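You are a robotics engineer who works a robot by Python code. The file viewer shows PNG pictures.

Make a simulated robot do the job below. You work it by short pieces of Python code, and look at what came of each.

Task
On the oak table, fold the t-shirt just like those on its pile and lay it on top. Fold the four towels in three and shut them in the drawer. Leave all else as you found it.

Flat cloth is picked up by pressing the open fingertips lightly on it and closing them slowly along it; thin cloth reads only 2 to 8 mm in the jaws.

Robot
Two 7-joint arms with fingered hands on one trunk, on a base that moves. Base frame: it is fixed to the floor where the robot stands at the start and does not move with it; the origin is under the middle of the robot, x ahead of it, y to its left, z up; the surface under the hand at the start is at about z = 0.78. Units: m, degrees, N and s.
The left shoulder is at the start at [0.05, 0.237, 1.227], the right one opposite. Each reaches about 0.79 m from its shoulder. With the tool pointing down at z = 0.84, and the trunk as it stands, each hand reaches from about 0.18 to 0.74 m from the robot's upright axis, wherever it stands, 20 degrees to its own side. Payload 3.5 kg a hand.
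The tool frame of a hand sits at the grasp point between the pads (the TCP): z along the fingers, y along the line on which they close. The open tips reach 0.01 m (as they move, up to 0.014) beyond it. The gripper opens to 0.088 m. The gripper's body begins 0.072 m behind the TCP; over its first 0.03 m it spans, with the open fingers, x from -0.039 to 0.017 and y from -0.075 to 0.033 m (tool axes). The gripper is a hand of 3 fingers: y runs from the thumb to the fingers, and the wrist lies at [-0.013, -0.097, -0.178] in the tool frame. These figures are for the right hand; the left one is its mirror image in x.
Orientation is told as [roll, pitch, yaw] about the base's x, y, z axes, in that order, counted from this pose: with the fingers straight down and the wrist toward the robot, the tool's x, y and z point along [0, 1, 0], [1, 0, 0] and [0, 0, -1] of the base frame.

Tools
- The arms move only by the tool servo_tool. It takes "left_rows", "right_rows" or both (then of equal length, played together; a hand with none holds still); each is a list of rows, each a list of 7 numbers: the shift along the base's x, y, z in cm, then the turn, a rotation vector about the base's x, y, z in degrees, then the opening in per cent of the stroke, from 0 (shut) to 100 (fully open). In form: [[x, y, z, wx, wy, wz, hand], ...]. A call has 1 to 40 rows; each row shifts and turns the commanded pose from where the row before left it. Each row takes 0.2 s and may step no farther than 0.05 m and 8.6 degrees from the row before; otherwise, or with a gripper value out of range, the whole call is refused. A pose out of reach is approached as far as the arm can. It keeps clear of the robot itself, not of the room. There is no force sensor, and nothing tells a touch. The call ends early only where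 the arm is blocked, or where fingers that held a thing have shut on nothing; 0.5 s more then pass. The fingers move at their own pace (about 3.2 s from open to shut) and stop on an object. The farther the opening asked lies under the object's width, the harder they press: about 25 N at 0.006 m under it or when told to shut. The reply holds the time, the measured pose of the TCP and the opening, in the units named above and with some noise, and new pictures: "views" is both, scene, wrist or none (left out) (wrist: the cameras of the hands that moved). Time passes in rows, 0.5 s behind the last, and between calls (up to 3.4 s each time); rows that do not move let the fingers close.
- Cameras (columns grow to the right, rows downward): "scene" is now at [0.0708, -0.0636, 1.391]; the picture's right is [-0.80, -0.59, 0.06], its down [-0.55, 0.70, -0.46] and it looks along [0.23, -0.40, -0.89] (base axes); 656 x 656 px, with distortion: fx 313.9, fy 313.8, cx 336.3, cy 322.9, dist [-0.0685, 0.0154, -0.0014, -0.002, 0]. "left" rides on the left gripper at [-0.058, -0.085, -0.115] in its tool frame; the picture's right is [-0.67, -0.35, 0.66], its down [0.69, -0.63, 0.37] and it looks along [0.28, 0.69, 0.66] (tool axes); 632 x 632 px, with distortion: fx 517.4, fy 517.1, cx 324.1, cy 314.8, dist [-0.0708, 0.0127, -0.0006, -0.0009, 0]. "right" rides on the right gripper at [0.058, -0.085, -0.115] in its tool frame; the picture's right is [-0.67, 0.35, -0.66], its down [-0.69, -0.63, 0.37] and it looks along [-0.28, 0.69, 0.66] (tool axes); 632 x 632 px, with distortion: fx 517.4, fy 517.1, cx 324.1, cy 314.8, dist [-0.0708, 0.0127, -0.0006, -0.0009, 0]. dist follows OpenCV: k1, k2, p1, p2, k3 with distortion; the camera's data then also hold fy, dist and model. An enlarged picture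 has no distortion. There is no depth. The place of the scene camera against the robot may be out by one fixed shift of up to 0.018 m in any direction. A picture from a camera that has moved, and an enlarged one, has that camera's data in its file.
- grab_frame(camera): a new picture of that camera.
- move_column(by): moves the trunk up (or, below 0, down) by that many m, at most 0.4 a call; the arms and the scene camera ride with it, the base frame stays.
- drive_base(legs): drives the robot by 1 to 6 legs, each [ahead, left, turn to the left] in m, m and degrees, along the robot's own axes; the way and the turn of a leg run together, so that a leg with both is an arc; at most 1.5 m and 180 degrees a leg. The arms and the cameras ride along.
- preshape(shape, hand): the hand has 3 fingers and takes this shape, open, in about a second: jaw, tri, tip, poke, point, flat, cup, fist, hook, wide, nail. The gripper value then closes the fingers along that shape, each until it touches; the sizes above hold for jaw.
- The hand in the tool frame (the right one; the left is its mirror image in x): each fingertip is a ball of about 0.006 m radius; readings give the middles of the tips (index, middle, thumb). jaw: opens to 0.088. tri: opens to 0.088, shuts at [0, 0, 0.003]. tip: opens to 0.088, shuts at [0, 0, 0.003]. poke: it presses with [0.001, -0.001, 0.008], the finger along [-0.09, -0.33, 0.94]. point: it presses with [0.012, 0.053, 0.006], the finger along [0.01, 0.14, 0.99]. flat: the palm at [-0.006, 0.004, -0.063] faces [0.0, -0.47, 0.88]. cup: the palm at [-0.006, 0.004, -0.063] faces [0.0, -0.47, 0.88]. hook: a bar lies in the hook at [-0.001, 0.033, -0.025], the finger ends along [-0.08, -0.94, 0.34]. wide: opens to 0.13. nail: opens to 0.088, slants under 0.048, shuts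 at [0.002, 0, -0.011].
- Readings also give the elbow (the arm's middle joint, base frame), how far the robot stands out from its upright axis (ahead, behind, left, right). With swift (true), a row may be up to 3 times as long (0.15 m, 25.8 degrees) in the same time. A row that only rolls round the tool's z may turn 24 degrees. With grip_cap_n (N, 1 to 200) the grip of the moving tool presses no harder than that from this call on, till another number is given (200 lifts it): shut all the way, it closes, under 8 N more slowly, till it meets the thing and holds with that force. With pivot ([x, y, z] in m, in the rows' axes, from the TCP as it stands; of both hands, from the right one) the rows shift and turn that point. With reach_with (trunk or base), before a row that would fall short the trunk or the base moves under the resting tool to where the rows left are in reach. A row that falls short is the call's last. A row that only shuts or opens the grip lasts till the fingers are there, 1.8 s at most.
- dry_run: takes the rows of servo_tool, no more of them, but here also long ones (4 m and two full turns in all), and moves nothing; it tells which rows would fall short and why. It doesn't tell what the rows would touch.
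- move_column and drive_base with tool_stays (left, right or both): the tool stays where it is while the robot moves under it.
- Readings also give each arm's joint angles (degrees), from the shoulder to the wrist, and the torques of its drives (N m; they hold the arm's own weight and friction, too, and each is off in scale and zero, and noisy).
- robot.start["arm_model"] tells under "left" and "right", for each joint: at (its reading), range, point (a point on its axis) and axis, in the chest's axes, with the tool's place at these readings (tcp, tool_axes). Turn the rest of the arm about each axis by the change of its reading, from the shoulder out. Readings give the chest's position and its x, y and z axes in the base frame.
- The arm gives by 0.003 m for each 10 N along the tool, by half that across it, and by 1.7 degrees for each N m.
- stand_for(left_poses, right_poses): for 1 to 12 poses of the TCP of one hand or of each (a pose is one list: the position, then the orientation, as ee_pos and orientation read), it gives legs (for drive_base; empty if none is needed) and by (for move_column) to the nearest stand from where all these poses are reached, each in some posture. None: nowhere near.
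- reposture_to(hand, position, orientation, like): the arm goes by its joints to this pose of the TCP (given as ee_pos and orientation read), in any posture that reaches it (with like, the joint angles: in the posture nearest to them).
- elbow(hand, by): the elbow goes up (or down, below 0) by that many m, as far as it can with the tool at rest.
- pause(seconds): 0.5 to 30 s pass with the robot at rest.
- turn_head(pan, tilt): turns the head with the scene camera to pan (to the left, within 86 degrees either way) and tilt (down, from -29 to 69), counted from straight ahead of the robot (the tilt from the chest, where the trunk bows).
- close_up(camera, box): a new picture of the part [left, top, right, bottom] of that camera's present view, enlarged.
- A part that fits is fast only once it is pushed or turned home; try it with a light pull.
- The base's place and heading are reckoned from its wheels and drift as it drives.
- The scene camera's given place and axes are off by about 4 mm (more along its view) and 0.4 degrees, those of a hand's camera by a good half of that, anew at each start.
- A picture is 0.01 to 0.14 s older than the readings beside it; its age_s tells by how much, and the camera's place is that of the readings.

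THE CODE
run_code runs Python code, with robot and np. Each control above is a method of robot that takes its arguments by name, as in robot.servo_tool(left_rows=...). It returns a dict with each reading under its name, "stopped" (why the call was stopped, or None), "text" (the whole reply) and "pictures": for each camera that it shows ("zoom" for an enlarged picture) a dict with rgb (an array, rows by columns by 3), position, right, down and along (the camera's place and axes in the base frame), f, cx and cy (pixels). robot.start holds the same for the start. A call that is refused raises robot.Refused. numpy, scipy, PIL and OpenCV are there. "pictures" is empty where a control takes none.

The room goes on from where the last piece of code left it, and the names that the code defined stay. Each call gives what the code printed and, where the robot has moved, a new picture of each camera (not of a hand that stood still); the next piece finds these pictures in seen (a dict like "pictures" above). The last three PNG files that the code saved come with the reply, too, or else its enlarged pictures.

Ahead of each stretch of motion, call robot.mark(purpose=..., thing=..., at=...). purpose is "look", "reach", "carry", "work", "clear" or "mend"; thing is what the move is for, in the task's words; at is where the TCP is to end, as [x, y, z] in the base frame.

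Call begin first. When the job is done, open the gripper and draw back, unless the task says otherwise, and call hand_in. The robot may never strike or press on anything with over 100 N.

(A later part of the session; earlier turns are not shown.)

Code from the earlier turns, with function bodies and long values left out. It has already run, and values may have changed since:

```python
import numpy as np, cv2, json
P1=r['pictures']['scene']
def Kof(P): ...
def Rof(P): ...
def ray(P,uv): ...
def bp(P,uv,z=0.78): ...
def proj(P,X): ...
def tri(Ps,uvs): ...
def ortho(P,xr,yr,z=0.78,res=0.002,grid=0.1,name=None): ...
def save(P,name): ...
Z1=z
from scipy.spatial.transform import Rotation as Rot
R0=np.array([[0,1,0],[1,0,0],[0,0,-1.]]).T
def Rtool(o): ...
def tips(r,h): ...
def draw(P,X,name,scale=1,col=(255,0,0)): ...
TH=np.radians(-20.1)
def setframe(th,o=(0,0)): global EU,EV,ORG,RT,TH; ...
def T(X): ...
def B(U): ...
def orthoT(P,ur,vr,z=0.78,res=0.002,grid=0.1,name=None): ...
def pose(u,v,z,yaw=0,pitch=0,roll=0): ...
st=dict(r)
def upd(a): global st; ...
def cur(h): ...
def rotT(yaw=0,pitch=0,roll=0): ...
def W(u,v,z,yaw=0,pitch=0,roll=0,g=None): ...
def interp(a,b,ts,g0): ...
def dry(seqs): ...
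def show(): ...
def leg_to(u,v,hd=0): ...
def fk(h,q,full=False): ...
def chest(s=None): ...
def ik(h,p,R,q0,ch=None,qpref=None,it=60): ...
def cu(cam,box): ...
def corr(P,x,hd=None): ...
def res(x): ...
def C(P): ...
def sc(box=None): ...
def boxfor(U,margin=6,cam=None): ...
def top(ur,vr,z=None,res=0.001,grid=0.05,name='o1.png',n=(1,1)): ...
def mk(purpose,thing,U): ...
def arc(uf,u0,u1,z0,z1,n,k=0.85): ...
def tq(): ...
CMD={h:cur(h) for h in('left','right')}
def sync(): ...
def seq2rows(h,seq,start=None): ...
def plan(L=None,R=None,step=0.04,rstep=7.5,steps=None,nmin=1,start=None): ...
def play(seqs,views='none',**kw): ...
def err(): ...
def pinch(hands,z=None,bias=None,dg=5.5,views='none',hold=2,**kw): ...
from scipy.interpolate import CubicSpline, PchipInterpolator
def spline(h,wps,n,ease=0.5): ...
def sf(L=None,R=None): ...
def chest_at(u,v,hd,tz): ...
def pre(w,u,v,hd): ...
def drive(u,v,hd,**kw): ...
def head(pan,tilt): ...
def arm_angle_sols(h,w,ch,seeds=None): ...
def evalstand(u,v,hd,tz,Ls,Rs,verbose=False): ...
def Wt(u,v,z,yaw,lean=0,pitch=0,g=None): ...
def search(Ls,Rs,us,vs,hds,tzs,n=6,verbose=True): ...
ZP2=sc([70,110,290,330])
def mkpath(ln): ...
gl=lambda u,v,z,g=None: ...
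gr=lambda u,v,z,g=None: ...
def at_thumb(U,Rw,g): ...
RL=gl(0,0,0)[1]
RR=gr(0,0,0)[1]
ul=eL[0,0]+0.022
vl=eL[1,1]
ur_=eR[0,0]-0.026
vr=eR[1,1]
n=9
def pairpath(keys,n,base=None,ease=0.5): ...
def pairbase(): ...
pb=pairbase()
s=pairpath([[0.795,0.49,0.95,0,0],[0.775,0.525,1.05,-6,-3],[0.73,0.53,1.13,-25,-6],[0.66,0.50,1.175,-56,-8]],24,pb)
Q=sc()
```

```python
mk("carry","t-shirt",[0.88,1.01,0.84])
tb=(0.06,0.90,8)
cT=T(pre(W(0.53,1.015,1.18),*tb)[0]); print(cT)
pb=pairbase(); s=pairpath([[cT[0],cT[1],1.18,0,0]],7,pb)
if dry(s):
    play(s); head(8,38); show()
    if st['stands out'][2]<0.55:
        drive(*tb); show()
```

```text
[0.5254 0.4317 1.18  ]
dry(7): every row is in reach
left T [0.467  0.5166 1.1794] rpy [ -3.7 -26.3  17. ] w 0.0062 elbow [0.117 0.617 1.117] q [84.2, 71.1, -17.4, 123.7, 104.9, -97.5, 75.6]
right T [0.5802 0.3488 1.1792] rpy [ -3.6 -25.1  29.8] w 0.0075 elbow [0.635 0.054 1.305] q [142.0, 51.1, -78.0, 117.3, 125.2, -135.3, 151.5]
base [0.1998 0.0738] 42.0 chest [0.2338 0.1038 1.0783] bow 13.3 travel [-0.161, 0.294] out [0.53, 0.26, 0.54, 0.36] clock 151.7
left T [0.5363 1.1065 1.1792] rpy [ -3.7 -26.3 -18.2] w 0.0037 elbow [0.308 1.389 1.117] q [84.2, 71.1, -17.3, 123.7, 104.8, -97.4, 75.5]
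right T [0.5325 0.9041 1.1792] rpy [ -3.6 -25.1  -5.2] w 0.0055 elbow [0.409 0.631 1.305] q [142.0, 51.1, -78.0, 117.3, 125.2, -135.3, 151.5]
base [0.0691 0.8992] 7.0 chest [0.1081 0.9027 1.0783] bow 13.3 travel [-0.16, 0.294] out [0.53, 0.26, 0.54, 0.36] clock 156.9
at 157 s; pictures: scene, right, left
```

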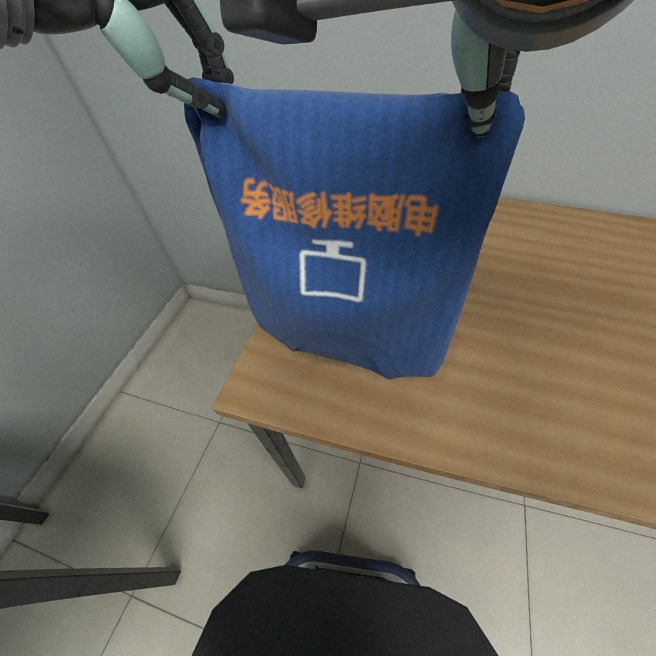

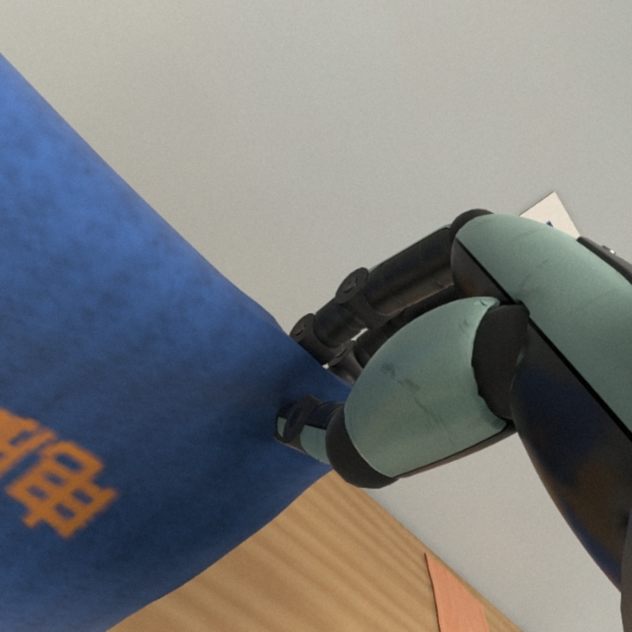

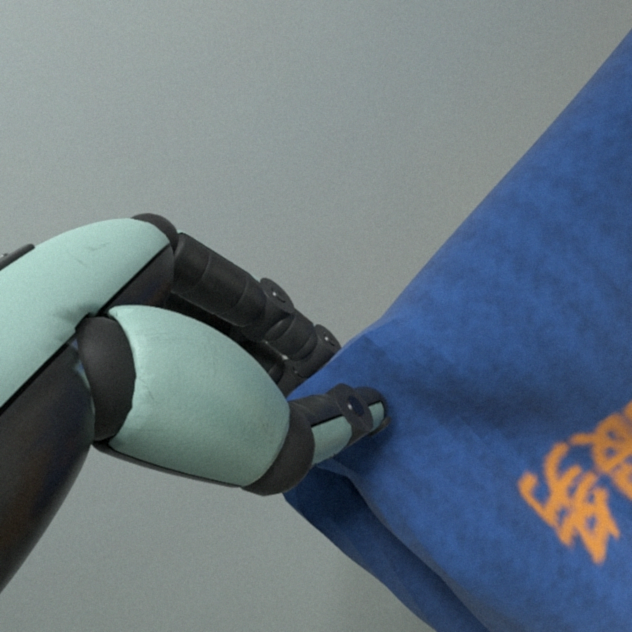

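```python
Q=dict(seen['scene']); Q['hd']=st['robot x, y, heading'][2]; Q=C(Q)
c_now=T(bp(Q,[[214,409],[656,524],[400,462]],0.78)); print('corner now',c_now)
print('corner P1',T(bp(C(P1),[[87,227]],0.78)))
print('pile P1: collar tips',T(bp(C(Z1),[[85,372],[217,424]],0.80)),'shoulders',T(bp(C(Z1),[[60,312],[318,405]],0.803)),'far',T(bp(C(Z1),[[335,144],[560,213]],0.817)))
print('pile ZP2: collar tips',T(bp(ZP2,[[87,473],[277,543]],0.80)),'shoulders',T(bp(ZP2,[[40,395],[400,503]],0.803)),'far',T(bp(ZP2,[[325,106],[619,183]],0.817)),'left edge',T(bp(ZP2,[[0,392],[400,3]],0.78)))
for nm,uv,d in(('tips',[[295,351],[388,379]],0.152),('shoulders',[[258,324],[434,376]],0.255)):
    for z in (0.82,0.84,0.86,0.88):
        X=T(bp(Q,uv,z)); print(nm,z,X[:,:2].ravel(),np.linalg.norm(X[0]-X[1]).round(3))
```

```text
corner now [[0.4215 1.1937 0.78  ]
 [0.4119 0.5465 0.78  ]
 [0.4148 0.8888 0.78  ]]
corner P1 [[0.4135 1.2128 0.78  ]]
pile P1: collar tips [[0.556  1.0857 0.8   ]
 [0.561  0.9404 0.8   ]] shoulders [[0.5998 1.1686 0.803 ]
 [0.6136 0.8853 0.803 ]] far [[0.8972 1.1444 0.817 ]
 [0.903  0.8807 0.817 ]]
pile ZP2: collar tips [[0.5555 1.0809 0.8   ]
 [0.5578 0.9308 0.8   ]] shoulders [[0.5934 1.1546 0.803 ]
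 [0.6092 0.8738 0.803 ]] far [[0.9024 1.1354 0.817 ]
 [0.9016 0.8707 0.817 ]] left edge [[0.5938 1.2176 0.78  ]
 [1.0963 1.2136 0.78  ]]
tips 0.82 [0.5375 1.0872 0.5224 0.9284] 0.159
tips 0.84 [0.5259 1.0801 0.5115 0.9285] 0.152
tips 0.86 [0.5143 1.073  0.5006 0.9286] 0.145
tips 0.88 [0.5027 1.0658 0.4897 0.9288] 0.138
shoulders 0.82 [0.5762 1.1717 0.5442 0.8593] 0.314
shoulders 0.84 [0.5628 1.1608 0.5323 0.8626] 0.3
shoulders 0.86 [0.5495 1.1498 0.5204 0.8658] 0.285
shoulders 0.88 [0.5361 1.1388 0.5085 0.8691] 0.271
at 157 s; pictures: none, as the robot has not moved
```

```python
pb=pairbase(); print(pb[3], T(pb[1]['left']+ORG))
tw=0.3
s=pairpath([[0.565,0.988,1.162,tw,2],[0.597,0.987,1.128,tw,5],[0.637,0.987,1.098,tw,9],[0.68,0.987,1.06,tw,13],[0.72,0.987,1.02,tw,17]],16,pb,ease=0.3)
if dry(s):
    play(s); show()
    a=upd(robot.drive_base(legs=[leg_to(0.215,0.86,9)],tool_stays='both')); show(); err()
```

```text
[np.float64(0.5344340171342958), np.float64(1.0052685518455748), np.float64(1.1792), 0, 0] [0.0019 0.1012 0.    ]
dry(16): every row is in reach
left T [0.7224 1.0876 1.02  ] rpy [ -8.6  -9.9 -16.4] w 0.0037 elbow [0.395 1.295 1.041] q [82.1, 44.0, -31.8, 82.1, 88.1, -87.6, 48.8]
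right T [0.7194 0.8847 1.02  ] rpy [-4.7 -8.2 -4.6] w 0.0048 elbow [0.49  0.63  1.141] q [105.7, 44.2, -68.0, 87.8, 90.0, -111.7, 110.2]
base [0.069 0.899] 7.0 chest [0.1099 0.9017 1.0777] bow 13.4 travel [-0.16, 0.294] out [0.72, 0.26, 0.44, 0.38] clock 163.4
left T [0.7204 1.0886 1.0202] rpy [ -8.5  -9.9 -16.3] w 0.0037 elbow [0.445 1.351 1.039] q [68.9, 63.3, -25.6, 117.6, 97.7, -91.5, 66.2]
right T [0.7182 0.886  1.0197] rpy [-4.8 -8.3 -4.5] w 0.0048 elbow [0.626 0.611 1.204] q [118.9, 46.5, -78.5, 115.3, 112.8, -126.6, 148.1]
base [0.2099 0.8564] 9.0 chest [0.2533 0.8656 1.0777] bow 13.4 travel [-0.16, 0.295] out [0.58, 0.24, 0.53, 0.36] clock 167.3
left cmd [0.7214 1.0882 1.02  ] meas-cmd mm [-0.9  0.3  0.2] deg [0.2 0.  0.1] w 0.0037 tq [13.4, 5.78, 6.56, -1.48] tipz [1.0188 1.0175 1.0195]
right cmd [0.7186 0.8858 1.02  ] meas-cmd mm [-0.4  0.2 -0.3] deg [ 0.  -0.2  0. ] w 0.0048 tq [13.27, 1.97, 4.79, -2.33] tipz [1.0168 1.0186 1.0179]
at 167 s; pictures: scene, right, left
```

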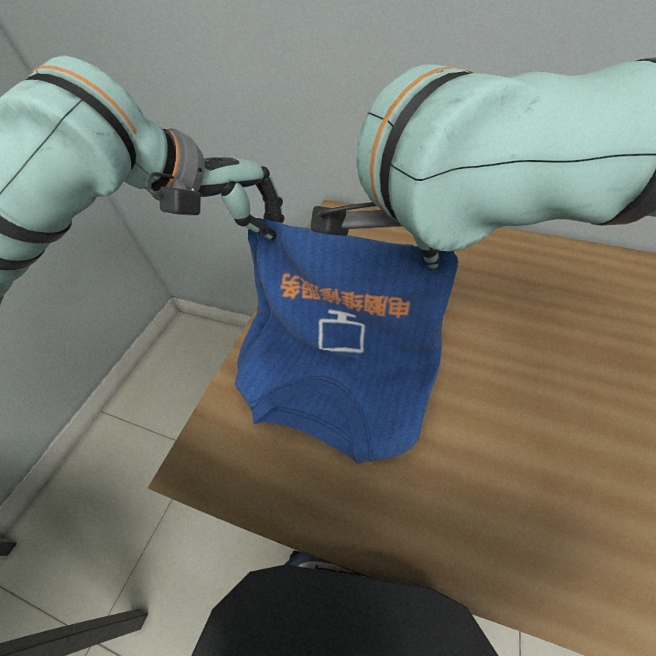

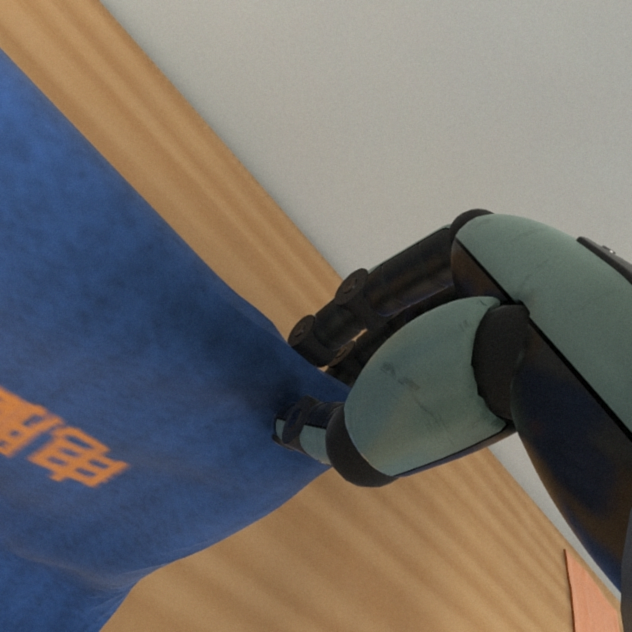

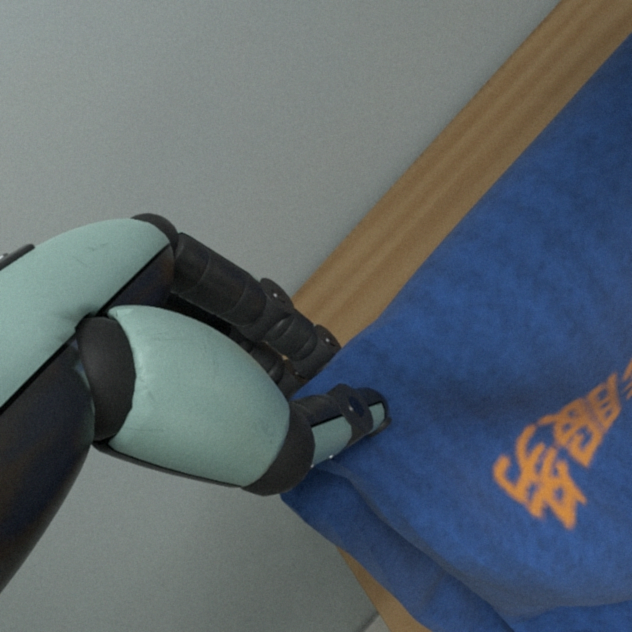

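```python
Q=dict(seen['scene']); Q['hd']=st['robot x, y, heading'][2]; Q=C(Q)
print('corner',T(bp(Q,[[149,488],[568,655],[325,200]],0.78)))
print('tips',T(bp(Q,[[254,423],[356,462]],0.812)),'shoulders',T(bp(Q,[[236,385],[415,447]],0.82)))
pb=pairbase()
s=pairpath([[0.77,0.987,0.975,0,5],[0.815,0.987,0.93,0,11],[0.855,0.987,0.89,0,17],[0.88,0.987,0.862,0,22]],14,pb,ease=0.5)
if dry(s):
    play(s); show()
    top((0.5,1.0),(0.75,1.25),z=0.825)
```

```text
corner [[0.4205 1.1975 0.78  ]
 [0.4069 0.6483 0.78  ]
 [1.193  1.1832 0.78  ]]
tips [[0.5453 1.0797 0.812 ]
 [0.5345 0.9219 0.812 ]] shoulders [[0.5908 1.1307 0.82  ]
 [0.5733 0.8494 0.82  ]]
dry(14): every row is in reach
left T [0.8814 1.0877 0.8625] rpy [-14.5  11.2 -16.6] w 0.0033 elbow [0.552 1.206 1.016] q [82.8, 30.9, -37.0, 46.5, 95.8, -88.1, 29.1]
right T [0.8786 0.8858 0.8616] rpy [-6.4 13.4 -4.7] w 0.0046 elbow [0.648 0.666 1.065] q [95.5, 29.2, -69.5, 59.8, 92.6, -101.2, 93.3]
base [0.2098 0.8564] 9.0 chest [0.2543 0.865  1.0777] bow 13.4 travel [-0.16, 0.295] out [0.76, 0.24, 0.37, 0.32] clock 173.8
at 174 s; pictures: scene, right, left, o1.png
```

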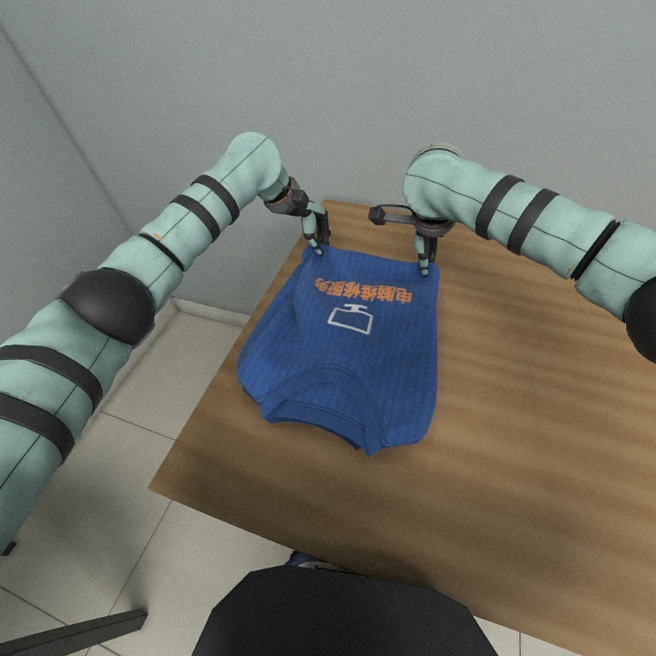

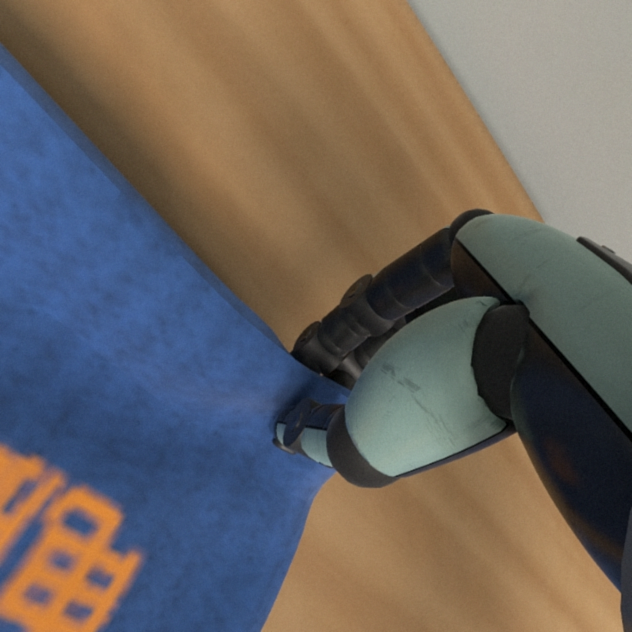

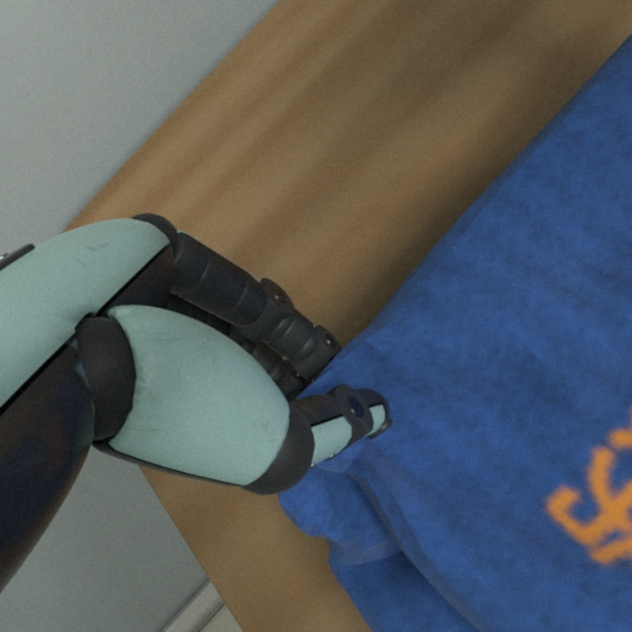

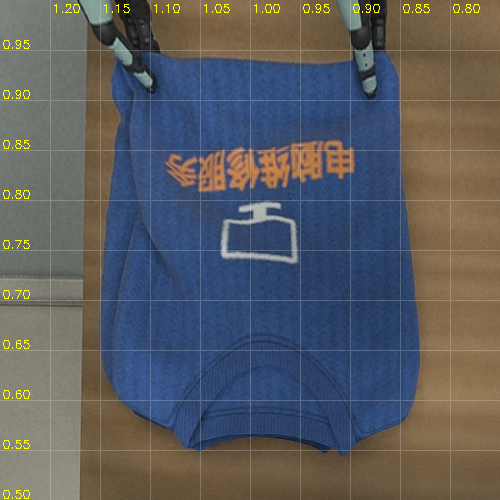

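```python
pb=pairbase()
s1=pairpath([[0.892,0.987,0.842,0,4]],3,pb,ease=0.3)
def off(w,d,g=None,dp=0): return (w[0]+B(d)-ORG,Rot.from_rotvec(EV*np.radians(dp))*w[1],g)
Lw=[off(s1['left'][-1],[0.016,0,0.0],40,-8),off(s1['left'][-1],[0.04,0,0.012],45,-22),off(s1['left'][-1],[0.0,-0.02,0.09],55,-25)]
Rw=[off(s1['right'][-1],[0.016,0,0.0],40,-8),off(s1['right'][-1],[0.04,0,0.012],45,-22),off(s1['right'][-1],[-0.02,-0.08,0.09],55,-25)]
if dry(plan(L=Lw,R=Rw,steps=[0.0025,0.01,0.03],start=s1)):
    play(s1)
    mk("clear","t-shirt",[0.88,1.07,0.93])
    play(plan(L=Lw,R=Rw,steps=[0.0025,0.01,0.03])); show()
    top((0.5,1.0),(0.75,1.25),z=0.835); save(sc([220,220,470,470]),'z1.png')
```

```text
dry(18): every row is in reach
left T [0.892  1.0672 0.9322] rpy [ -8.2  -8.7 -16. ] w 0.0464 elbow [0.53  1.254 1.018] q [79.5, 40.5, -40.2, 72.1, 83.5, -72.1, 37.0]
right T [0.8698 0.8043 0.9312] rpy [-4.3 -7.4 -4.2] w 0.0482 elbow [0.635 0.549 1.097] q [94.2, 52.6, -70.4, 96.4, 79.3, -101.9, 109.8]
base [0.2098 0.8564] 9.0 chest [0.2535 0.8643 1.0777] bow 13.4 travel [-0.16, 0.295] out [0.76, 0.24, 0.42, 0.43] clock 178.8
at 179 s; pictures: scene, right, left, o1.png, z1.png
```

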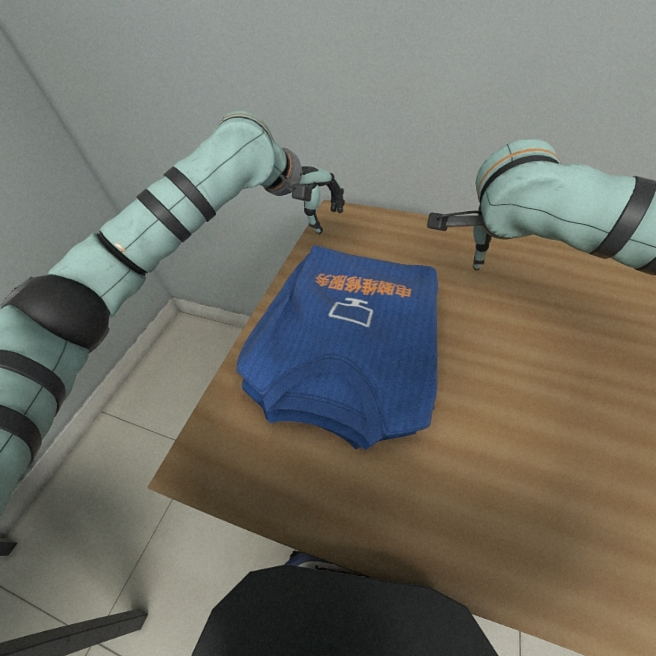

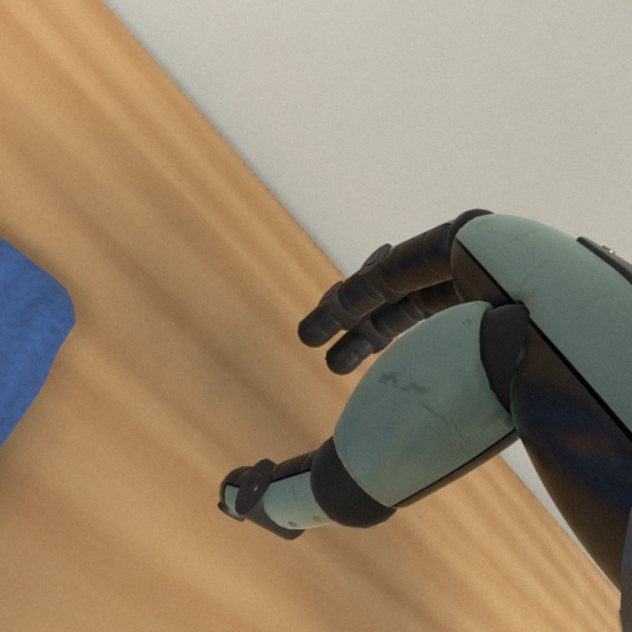

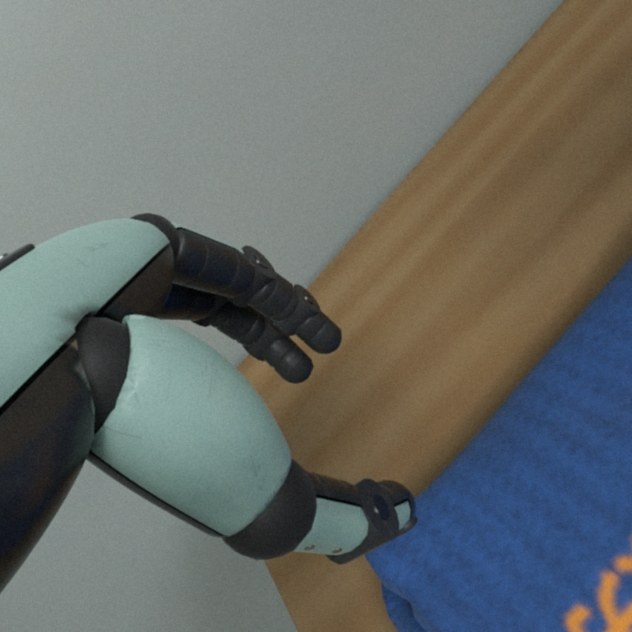

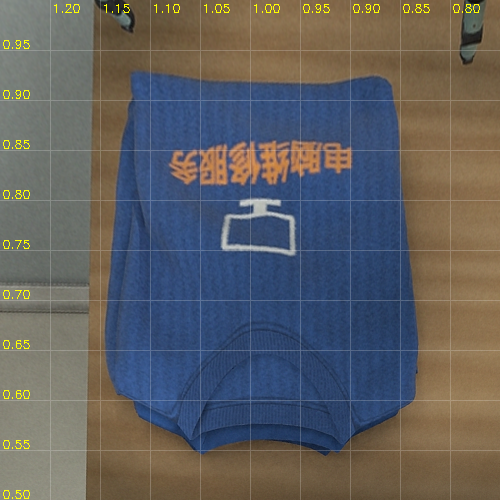

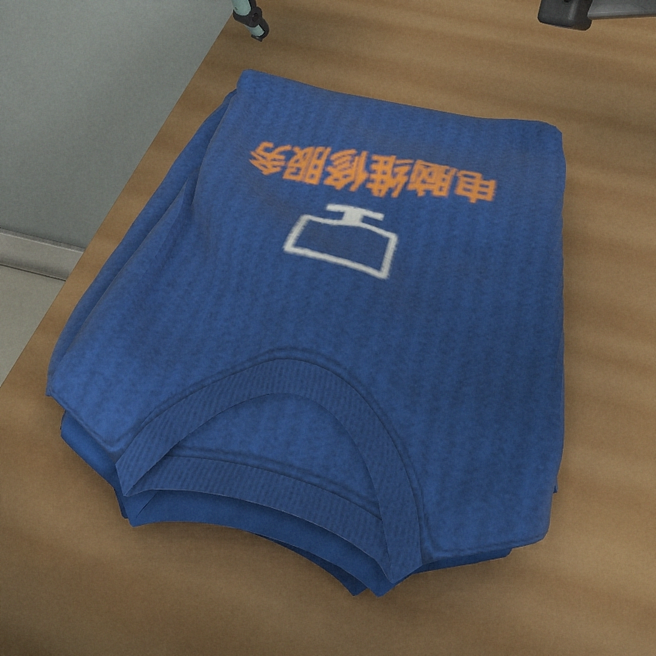

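```python
mk("reach","white towel",[0.465,0.01,0.79])
a=upd(robot.move_column(by=0.11)); sync(); show()
tb=(0.10,-0.11,0)
s=plan(L=[pre(W(0.48,0.07,0.93,g=50),*tb)],R=[pre(W(0.48,-0.29,0.93,g=50),*tb)],step=0.04)
if dry(s):
    play(s); show()
    drive(*tb); head(-8,55); show()
    top((0.35,1.22),(-0.75,0.15),z=0.784,n=(2,2));
```

```text
left T [0.8936 1.0676 1.0401] rpy [ -8.3  -8.8 -16.2] w 0.0464 elbow [0.509 1.199 1.136] q [74.5, 27.6, -31.4, 52.5, 79.3, -71.1, 22.0]
right T [0.8707 0.8046 1.0397] rpy [-4.3 -7.3 -4.4] w 0.0482 elbow [0.598 0.572 1.164] q [77.5, 40.4, -55.8, 83.0, 69.4, -103.2, 97.3]
base [0.2097 0.8564] 9.0 chest [0.2132 0.8579 1.1947] bow 5.5 travel [-0.27, 0.185] out [0.76, 0.24, 0.37, 0.42] clock 180.6
dry(9): every row is in reach
left T [0.5548 1.0932 0.9323] rpy [-0.  -0.2  9. ] w 0.0442 elbow [0.332 1.342 1.048] q [34.7, 55.5, -43.0, 141.8, 66.6, -117.2, 110.9]
right T [0.6118 0.7378 0.9321] rpy [-0.4 -0.1  8.8] w 0.0447 elbow [0.504 0.425 1.111] q [48.4, 64.3, -58.6, 142.0, 65.5, -107.7, 118.2]
base [0.2098 0.8564] 9.0 chest [0.2104 0.8576 1.1947] bow 5.3 travel [-0.27, 0.185] out [0.43, 0.24, 0.53, 0.54] clock 183.6
left T [0.487  0.0775 0.9326] rpy [ 0.  -0.2  0.3] w 0.0442 elbow [0.303 0.357 1.048] q [34.7, 55.7, -42.9, 141.8, 66.7, -117.1, 110.8]
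right T [ 0.4901 -0.2833  0.9321] rpy [-0.2  0.1  0.1] w 0.0447 elbow [ 0.335 -0.577  1.111] q [48.3, 64.5, -58.4, 142.0, 65.5, -107.1, 117.9]
base [ 0.1155 -0.1024] 0.4 chest [ 0.1113 -0.1044  1.1947] bow 5.3 travel [-0.27, 0.184] out [0.43, 0.26, 0.53, 0.54] clock 190.2
at 190 s; pictures: scene, right, left, o1.png
```

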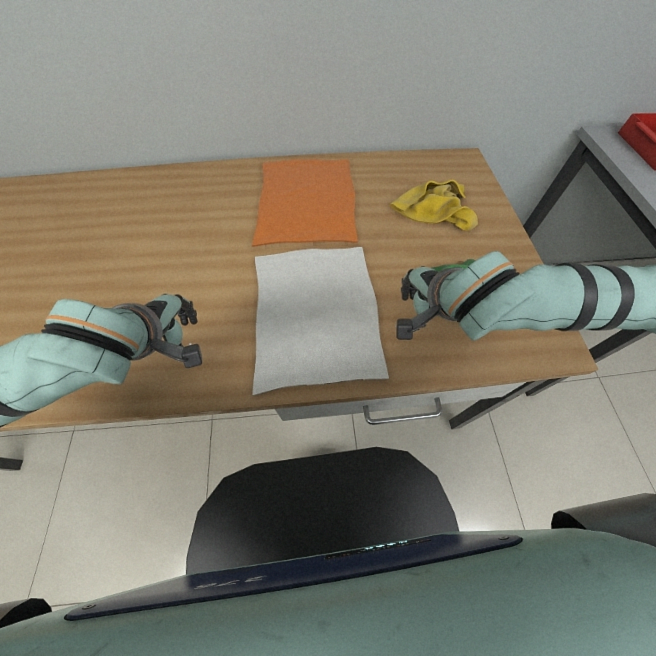

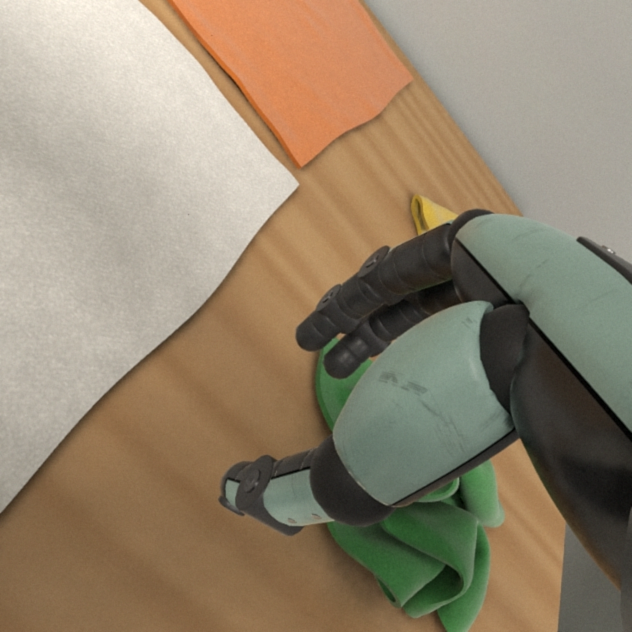

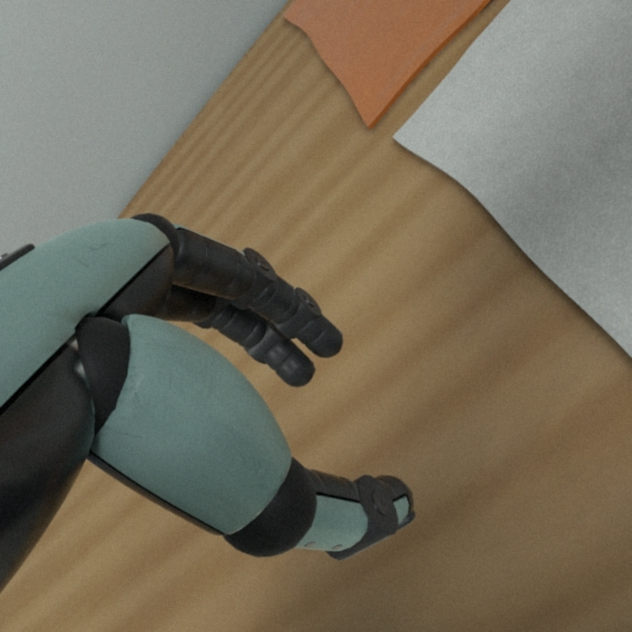

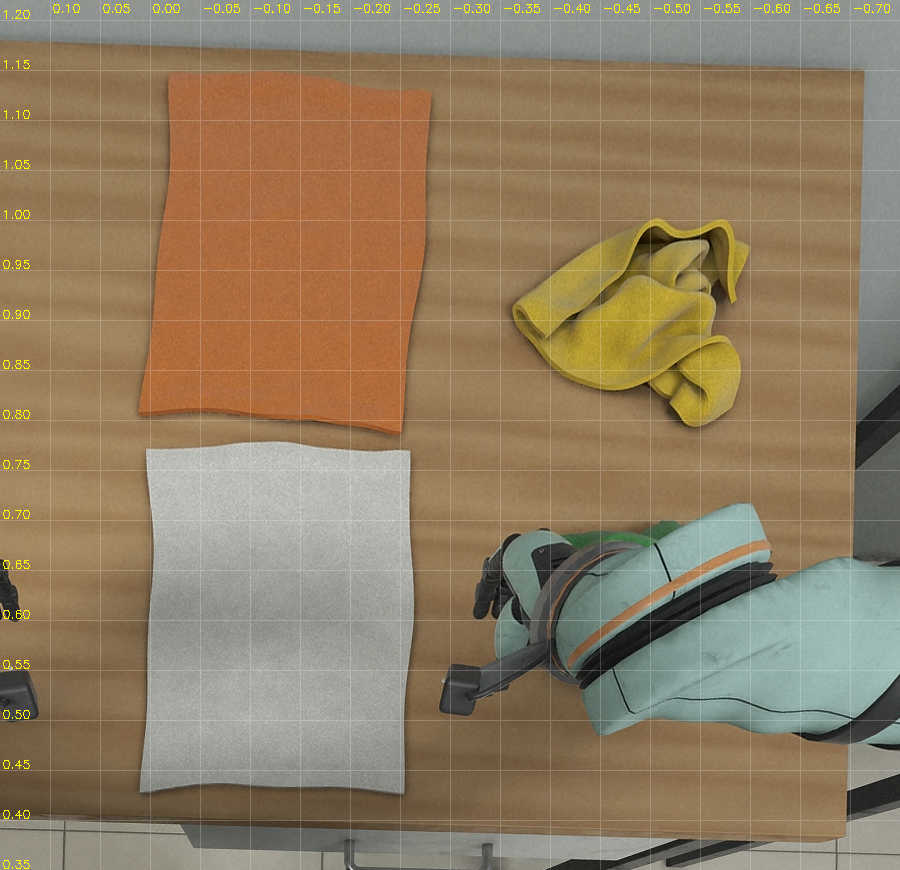

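```python
def reframe(dth,p_old,p_new):
    """turn the table frame by dth and move it so that the point p_old (old table coords) reads p_new"""
    X=B([p_old[0],p_old[1],0]); setframe(TH+np.radians(dth)); o=X-B([p_new[0],p_new[1],0]); setframe(TH,o[:2])
def remap(pts,fn):
    X=[B(list(p)+[0]) for p in pts]; fn(); return np.array([T(x)[:2] for x in X])
cs=remap([(0.428,0.010),(0.426,-0.254),(0.771,0.004),(0.769,-0.259),(0.804,0.011),(0.787,-0.251),(1.146,-0.018),(1.128,-0.281)],lambda:reframe(-1.55,(0.383,-0.695),(0.415,-0.69))); print(cs,np.degrees(TH),ORG)
print('wrist',T(bp(seen['right'],[[299,184],[303,167]],0.784)),T(bp(seen['left'],[[392,136],[370,127]],0.784)))
def rect(cs):
    nl,nr,fl,fr=[np.array(c) for c in cs]; d=(fl+fr-nl-nr)/2; L=np.linalg.norm(d); d/=L; e=np.array([-d[1],d[0]]); return d,e,L,np.degrees(np.arctan2(d[1],d[0]))
TW=cs[:4]; d,e,Lt,yw=rect(TW); print(d,Lt,yw)
pl=TW[0]+d*0.016-e*0.022; pr=TW[1]+d*0.016+e*0.022
s=plan(L=[W(*(pl+e*0.015),0.87,yw,g=42),W(*pl,0.815,yw,g=38)],R=[W(*(pr-e*0.015),0.87,yw,g=42),W(*pr,0.815,yw,g=38)],steps=[0.035,0.025])
if dry(s):
    play(s); show()
```

```text
[[ 0.4409  0.016 ]
 [ 0.4461 -0.248 ]
 [ 0.784   0.0192]
 [ 0.7891 -0.2437]
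 [ 0.8167  0.0271]
 [ 0.8068 -0.2352]
 [ 1.1594  0.0074]
 [ 1.1485 -0.256 ]] -22.099999999999998 [-0.0102  0.0102  0.    ]
wrist [[ 0.7918 -0.243   0.784 ]
 [ 0.8131 -0.2354  0.784 ]] [[0.786  0.018  0.784 ]
 [0.8196 0.0256 0.784 ]]
[0.9999 0.011 ] 0.3430440933757642 0.6313417406945432
dry(7): every row is in reach
left T [ 0.4587 -0.0054  0.8151] rpy [ 0.1 -0.1  0.6] w 0.0339 elbow [0.304 0.287 0.972] q [31.3, 37.6, -67.0, 128.9, 38.6, -113.9, 116.5]
right T [ 0.4609 -0.2258  0.8154] rpy [-0.2  0.2  0.6] w 0.0332 elbow [ 0.35  -0.525  1.017] q [38.0, 47.8, -75.0, 132.8, 40.6, -110.0, 126.0]
base [ 0.1316 -0.1048] 2.0 chest [ 0.1269 -0.1072  1.1953] bow 5.3 travel [-0.27, 0.184] out [0.39, 0.26, 0.45, 0.49] clock 192.8
at 193 s; pictures: scene, right, left
```

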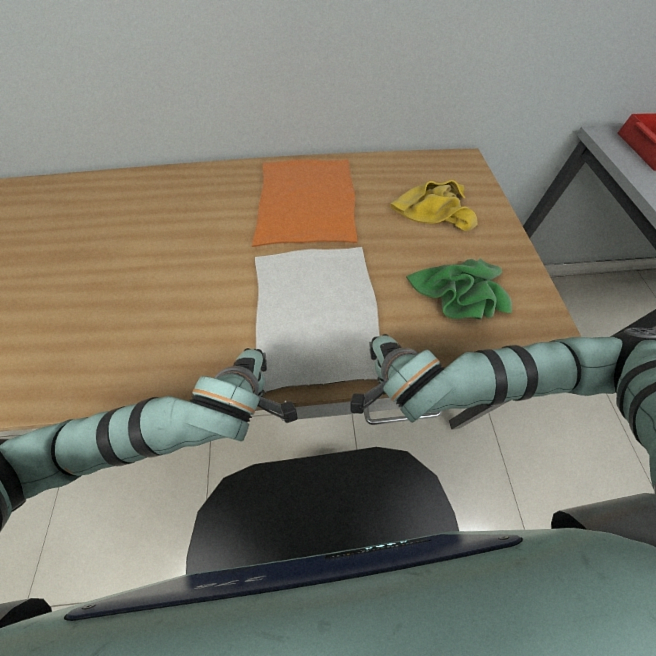

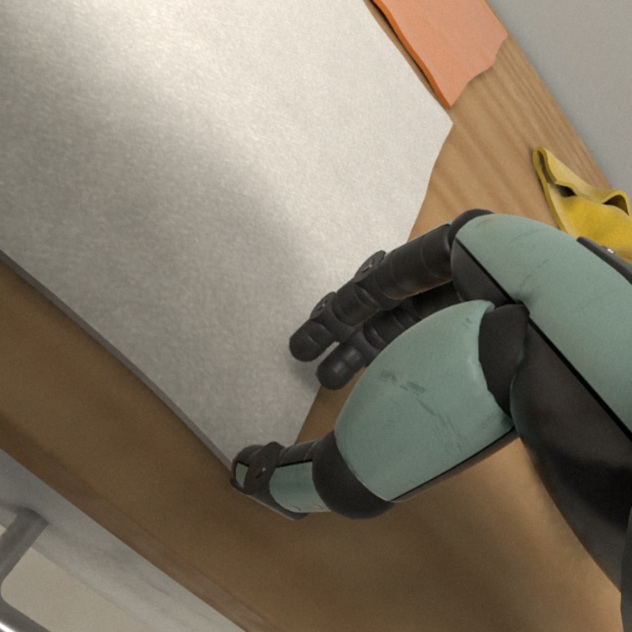

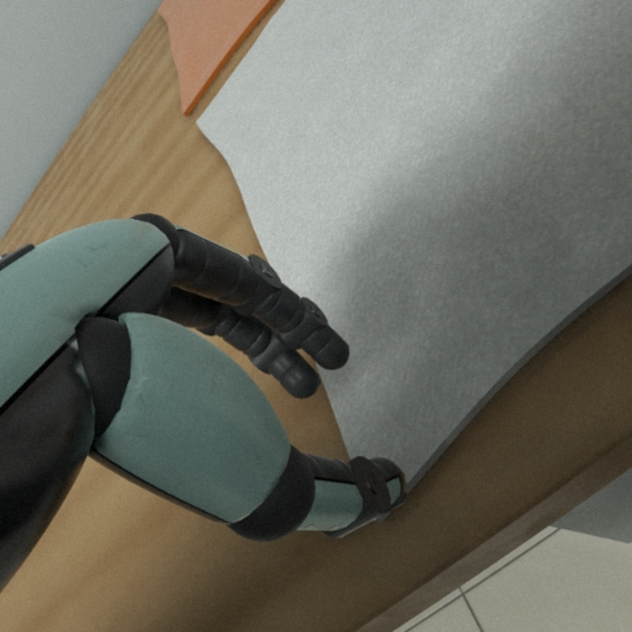

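```python
G1=sc([405,235,520,350]); Y1=sc([380,150,490,260])
print(T(bp(seen['right'],[[225,461],[120,352],[310,413]],0.784)),T(bp(seen['left'],[[408,484],[500,378],[335,415]],0.784)))
eR=T(bp(seen['right'],[[225,461]],0.784))[0]; eL=T(bp(seen['left'],[[408,484]],0.784))[0]
pl=np.array([eL[0]+0.015,pl[1]]); pr=np.array([eR[0]+0.015,pr[1]])
play(plan(L=[W(*pl,0.79,yw,-3)],R=[W(*pr,0.79,yw,-3)],step=0.009)); err()
pinch(['left','right'],bias={'left':0.9,'right':0.9},z=0.7895); err()
if min(st['left_width'],st['right_width'])>0.0015:
    mk("work","white towel",[0.63,-0.005,0.81])
    play(plan(L=[W(pl[0]+0.025,pl[1],0.825,yw)],R=[W(pr[0]+0.025,pr[1],0.825,yw)],step=0.012)); err()
save(G1,'z1.png'); save(Y1,'z2.png')
```

```text
[[ 0.4494 -0.2252  0.784 ]
 [ 0.454  -0.1779  0.784 ]
 [ 0.4867 -0.2448  0.784 ]] [[ 0.4439  0.0021  0.784 ]
 [ 0.4518 -0.042   0.784 ]
 [ 0.484   0.0158  0.784 ]]
left cmd [ 0.4589 -0.0059  0.79  ] meas-cmd mm [ 0.8 -0.   1.3] deg [-0.2 -0.1  0.1] w 0.0339 tq [6.79, 2.81, 3.28, 2.16] tipz [0.7893 0.7896 0.7875]
right cmd [ 0.4644 -0.2258  0.79  ] meas-cmd mm [-0.9  0.6  1.5] deg [-0.2 -0.1 -0. ] w 0.0334 tq [6.8, 1.84, 1.81, 3.02] tipz [0.7896 0.7902 0.7877]
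STOPPED: stopped in row 9 (left hand): the held thing left the tool; the commanded pose is now the measured one
clock: 196.8
left_ee_pos: [0.4282, -0.1745, 0.792]
left_orientation: [-0.2, -3.0, -21.5]
left_width: 0.0
left_shape: jaw
left_fingertips: [[-0.0057, -0.0006, 0.0034], [0.0095, -0.0061, -0.0007], [0.0009, 0.0119, -0.0021]]
left_joint angles: [31.9, 37.6, -69.8, 123.3, 30.4, -105.3, 114.9]
left_joint torques: [7.88, 2.56, 4.11, 2.85, -0.35, -0.52, 0.1]
left_elbow: [0.381, 0.16, 0.973]
right_ee_pos: [0.349, -0.3792, 0.7931]
right_orientation: [-0.2, -2.9, -21.5]
right_width: 0.0066
right_shape: jaw
right_fingertips: [[0.0081, 0.0089, 0.0038], [-0.0081, 0.0085, 0.0037], [0.0034, -0.0045, 0.0012]]
right_joint angles: [37.6, 46.8, -76.9, 127.1, 32.4, -103.3, 123.9]
right_joint torques: [7.21, 2.22, 2.39, 2.86, -0.2, -0.1, 0.07]
right_elbow: [0.116, -0.604, 1.013]
left joints allow a turn about the tool's z of: [230.0, -70.0]
right joints allow a turn about the tool's z of: [80.0, -250.0]
trunk travel left (down, up): [-0.271, 0.183]
robot x, y, heading: [0.0722, -0.1364, -20.1]
stands out: [0.39, 0.26, 0.45, 0.48]
chest position: [0.067, -0.1368, 1.1951]
chest axes: [[0.9342, -0.3445, -0.0923], [0.346, 0.9382, 0.0002], [0.0865, -0.0321, 0.9957]]
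head pan, tilt: [-8.0, 55.0]
stopped in row 9 (left hand): the held thing left the tool; the commanded pose is now the measured one
left cmd [ 0.4757 -0.0062  0.792 ] meas-cmd mm [0. 0. 0.] deg [0. 0. 0.] w 0.0 tq [7.88, 2.56, 4.11, 2.85] tipz [0.7886 0.7923 0.7947]
right cmd [ 0.4794 -0.2257  0.7931] meas-cmd mm [0. 0. 0.] deg [0. 0. 0.] w 0.0066 tq [7.21, 2.22, 2.39, 2.86] tipz [0.7897 0.7899 0.7917]
at 197 s; pictures: scene, right, left, z1.png, z2.png
```

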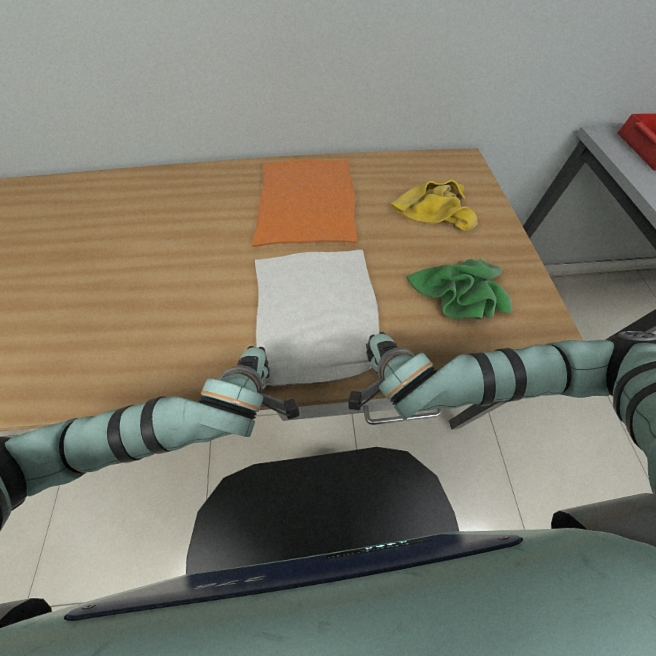

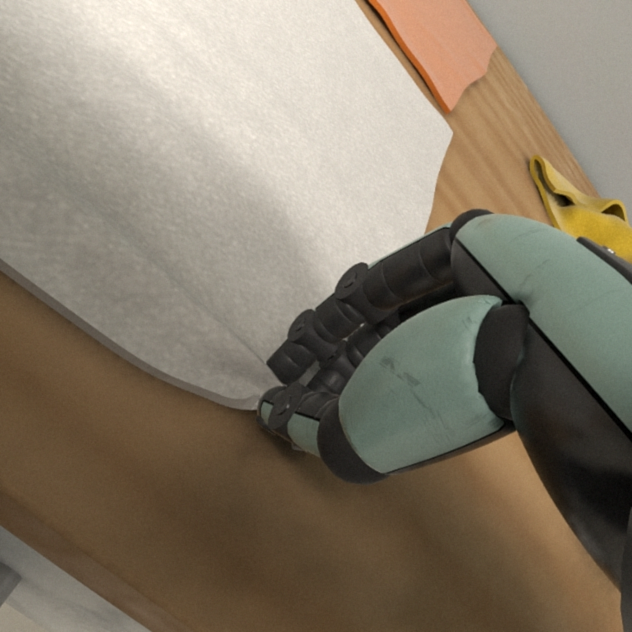

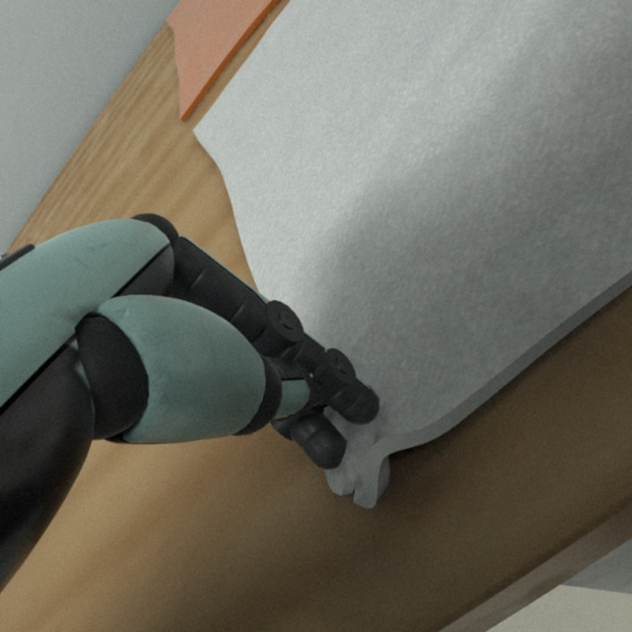

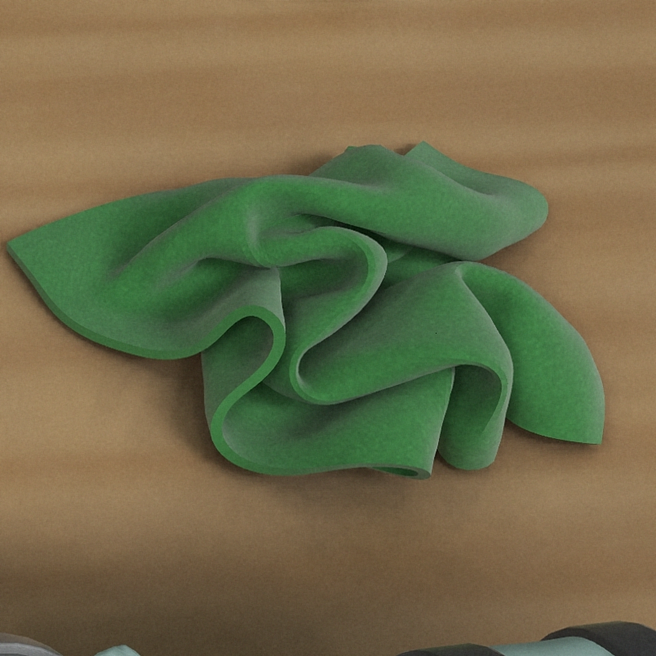

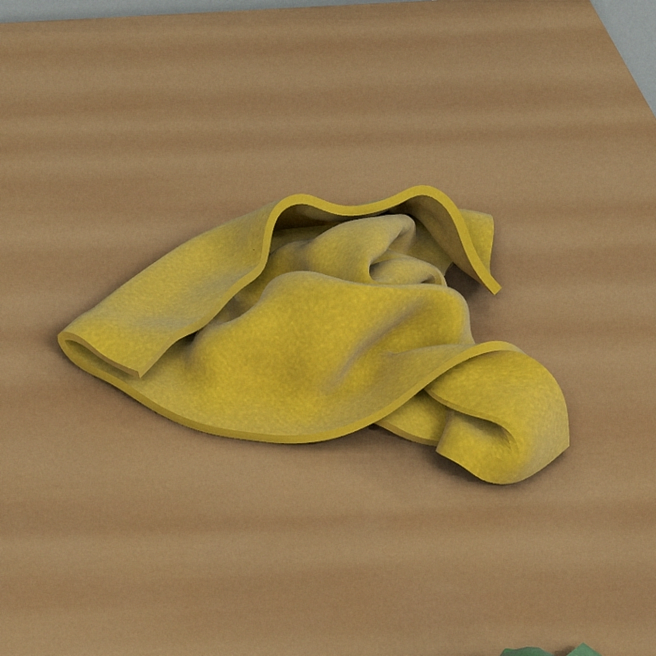

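```python
mk("mend","white towel",[0.47,-0.006,0.79])
a=play(plan(L=[W(0.474,-0.006,0.803,yw,g=20),W(0.468,-0.006,0.812,yw,g=52)],nmin=3),views='wrist'); err()
save(cu('left',[220,280,500,560]),'z1.png')
```

```text
left cmd [ 0.468 -0.006  0.812] meas-cmd mm [-0.4  0.1  0.1] deg [ 0.1 -0.3  0.1] w 0.0251 tq [8.74, 2.08, 4.47, 2.8] tipz [0.8088 0.8091 0.8091]
right cmd [ 0.4794 -0.2257  0.7931] meas-cmd mm [-0.1  0.2  0.1] deg [ 0.  -0.1  0.1] w 0.0059 tq [7.4, 2.47, 2.24, 2.87] tipz [0.7905 0.7906 0.7922]
at 199 s; pictures: scene, left, z1.png
```

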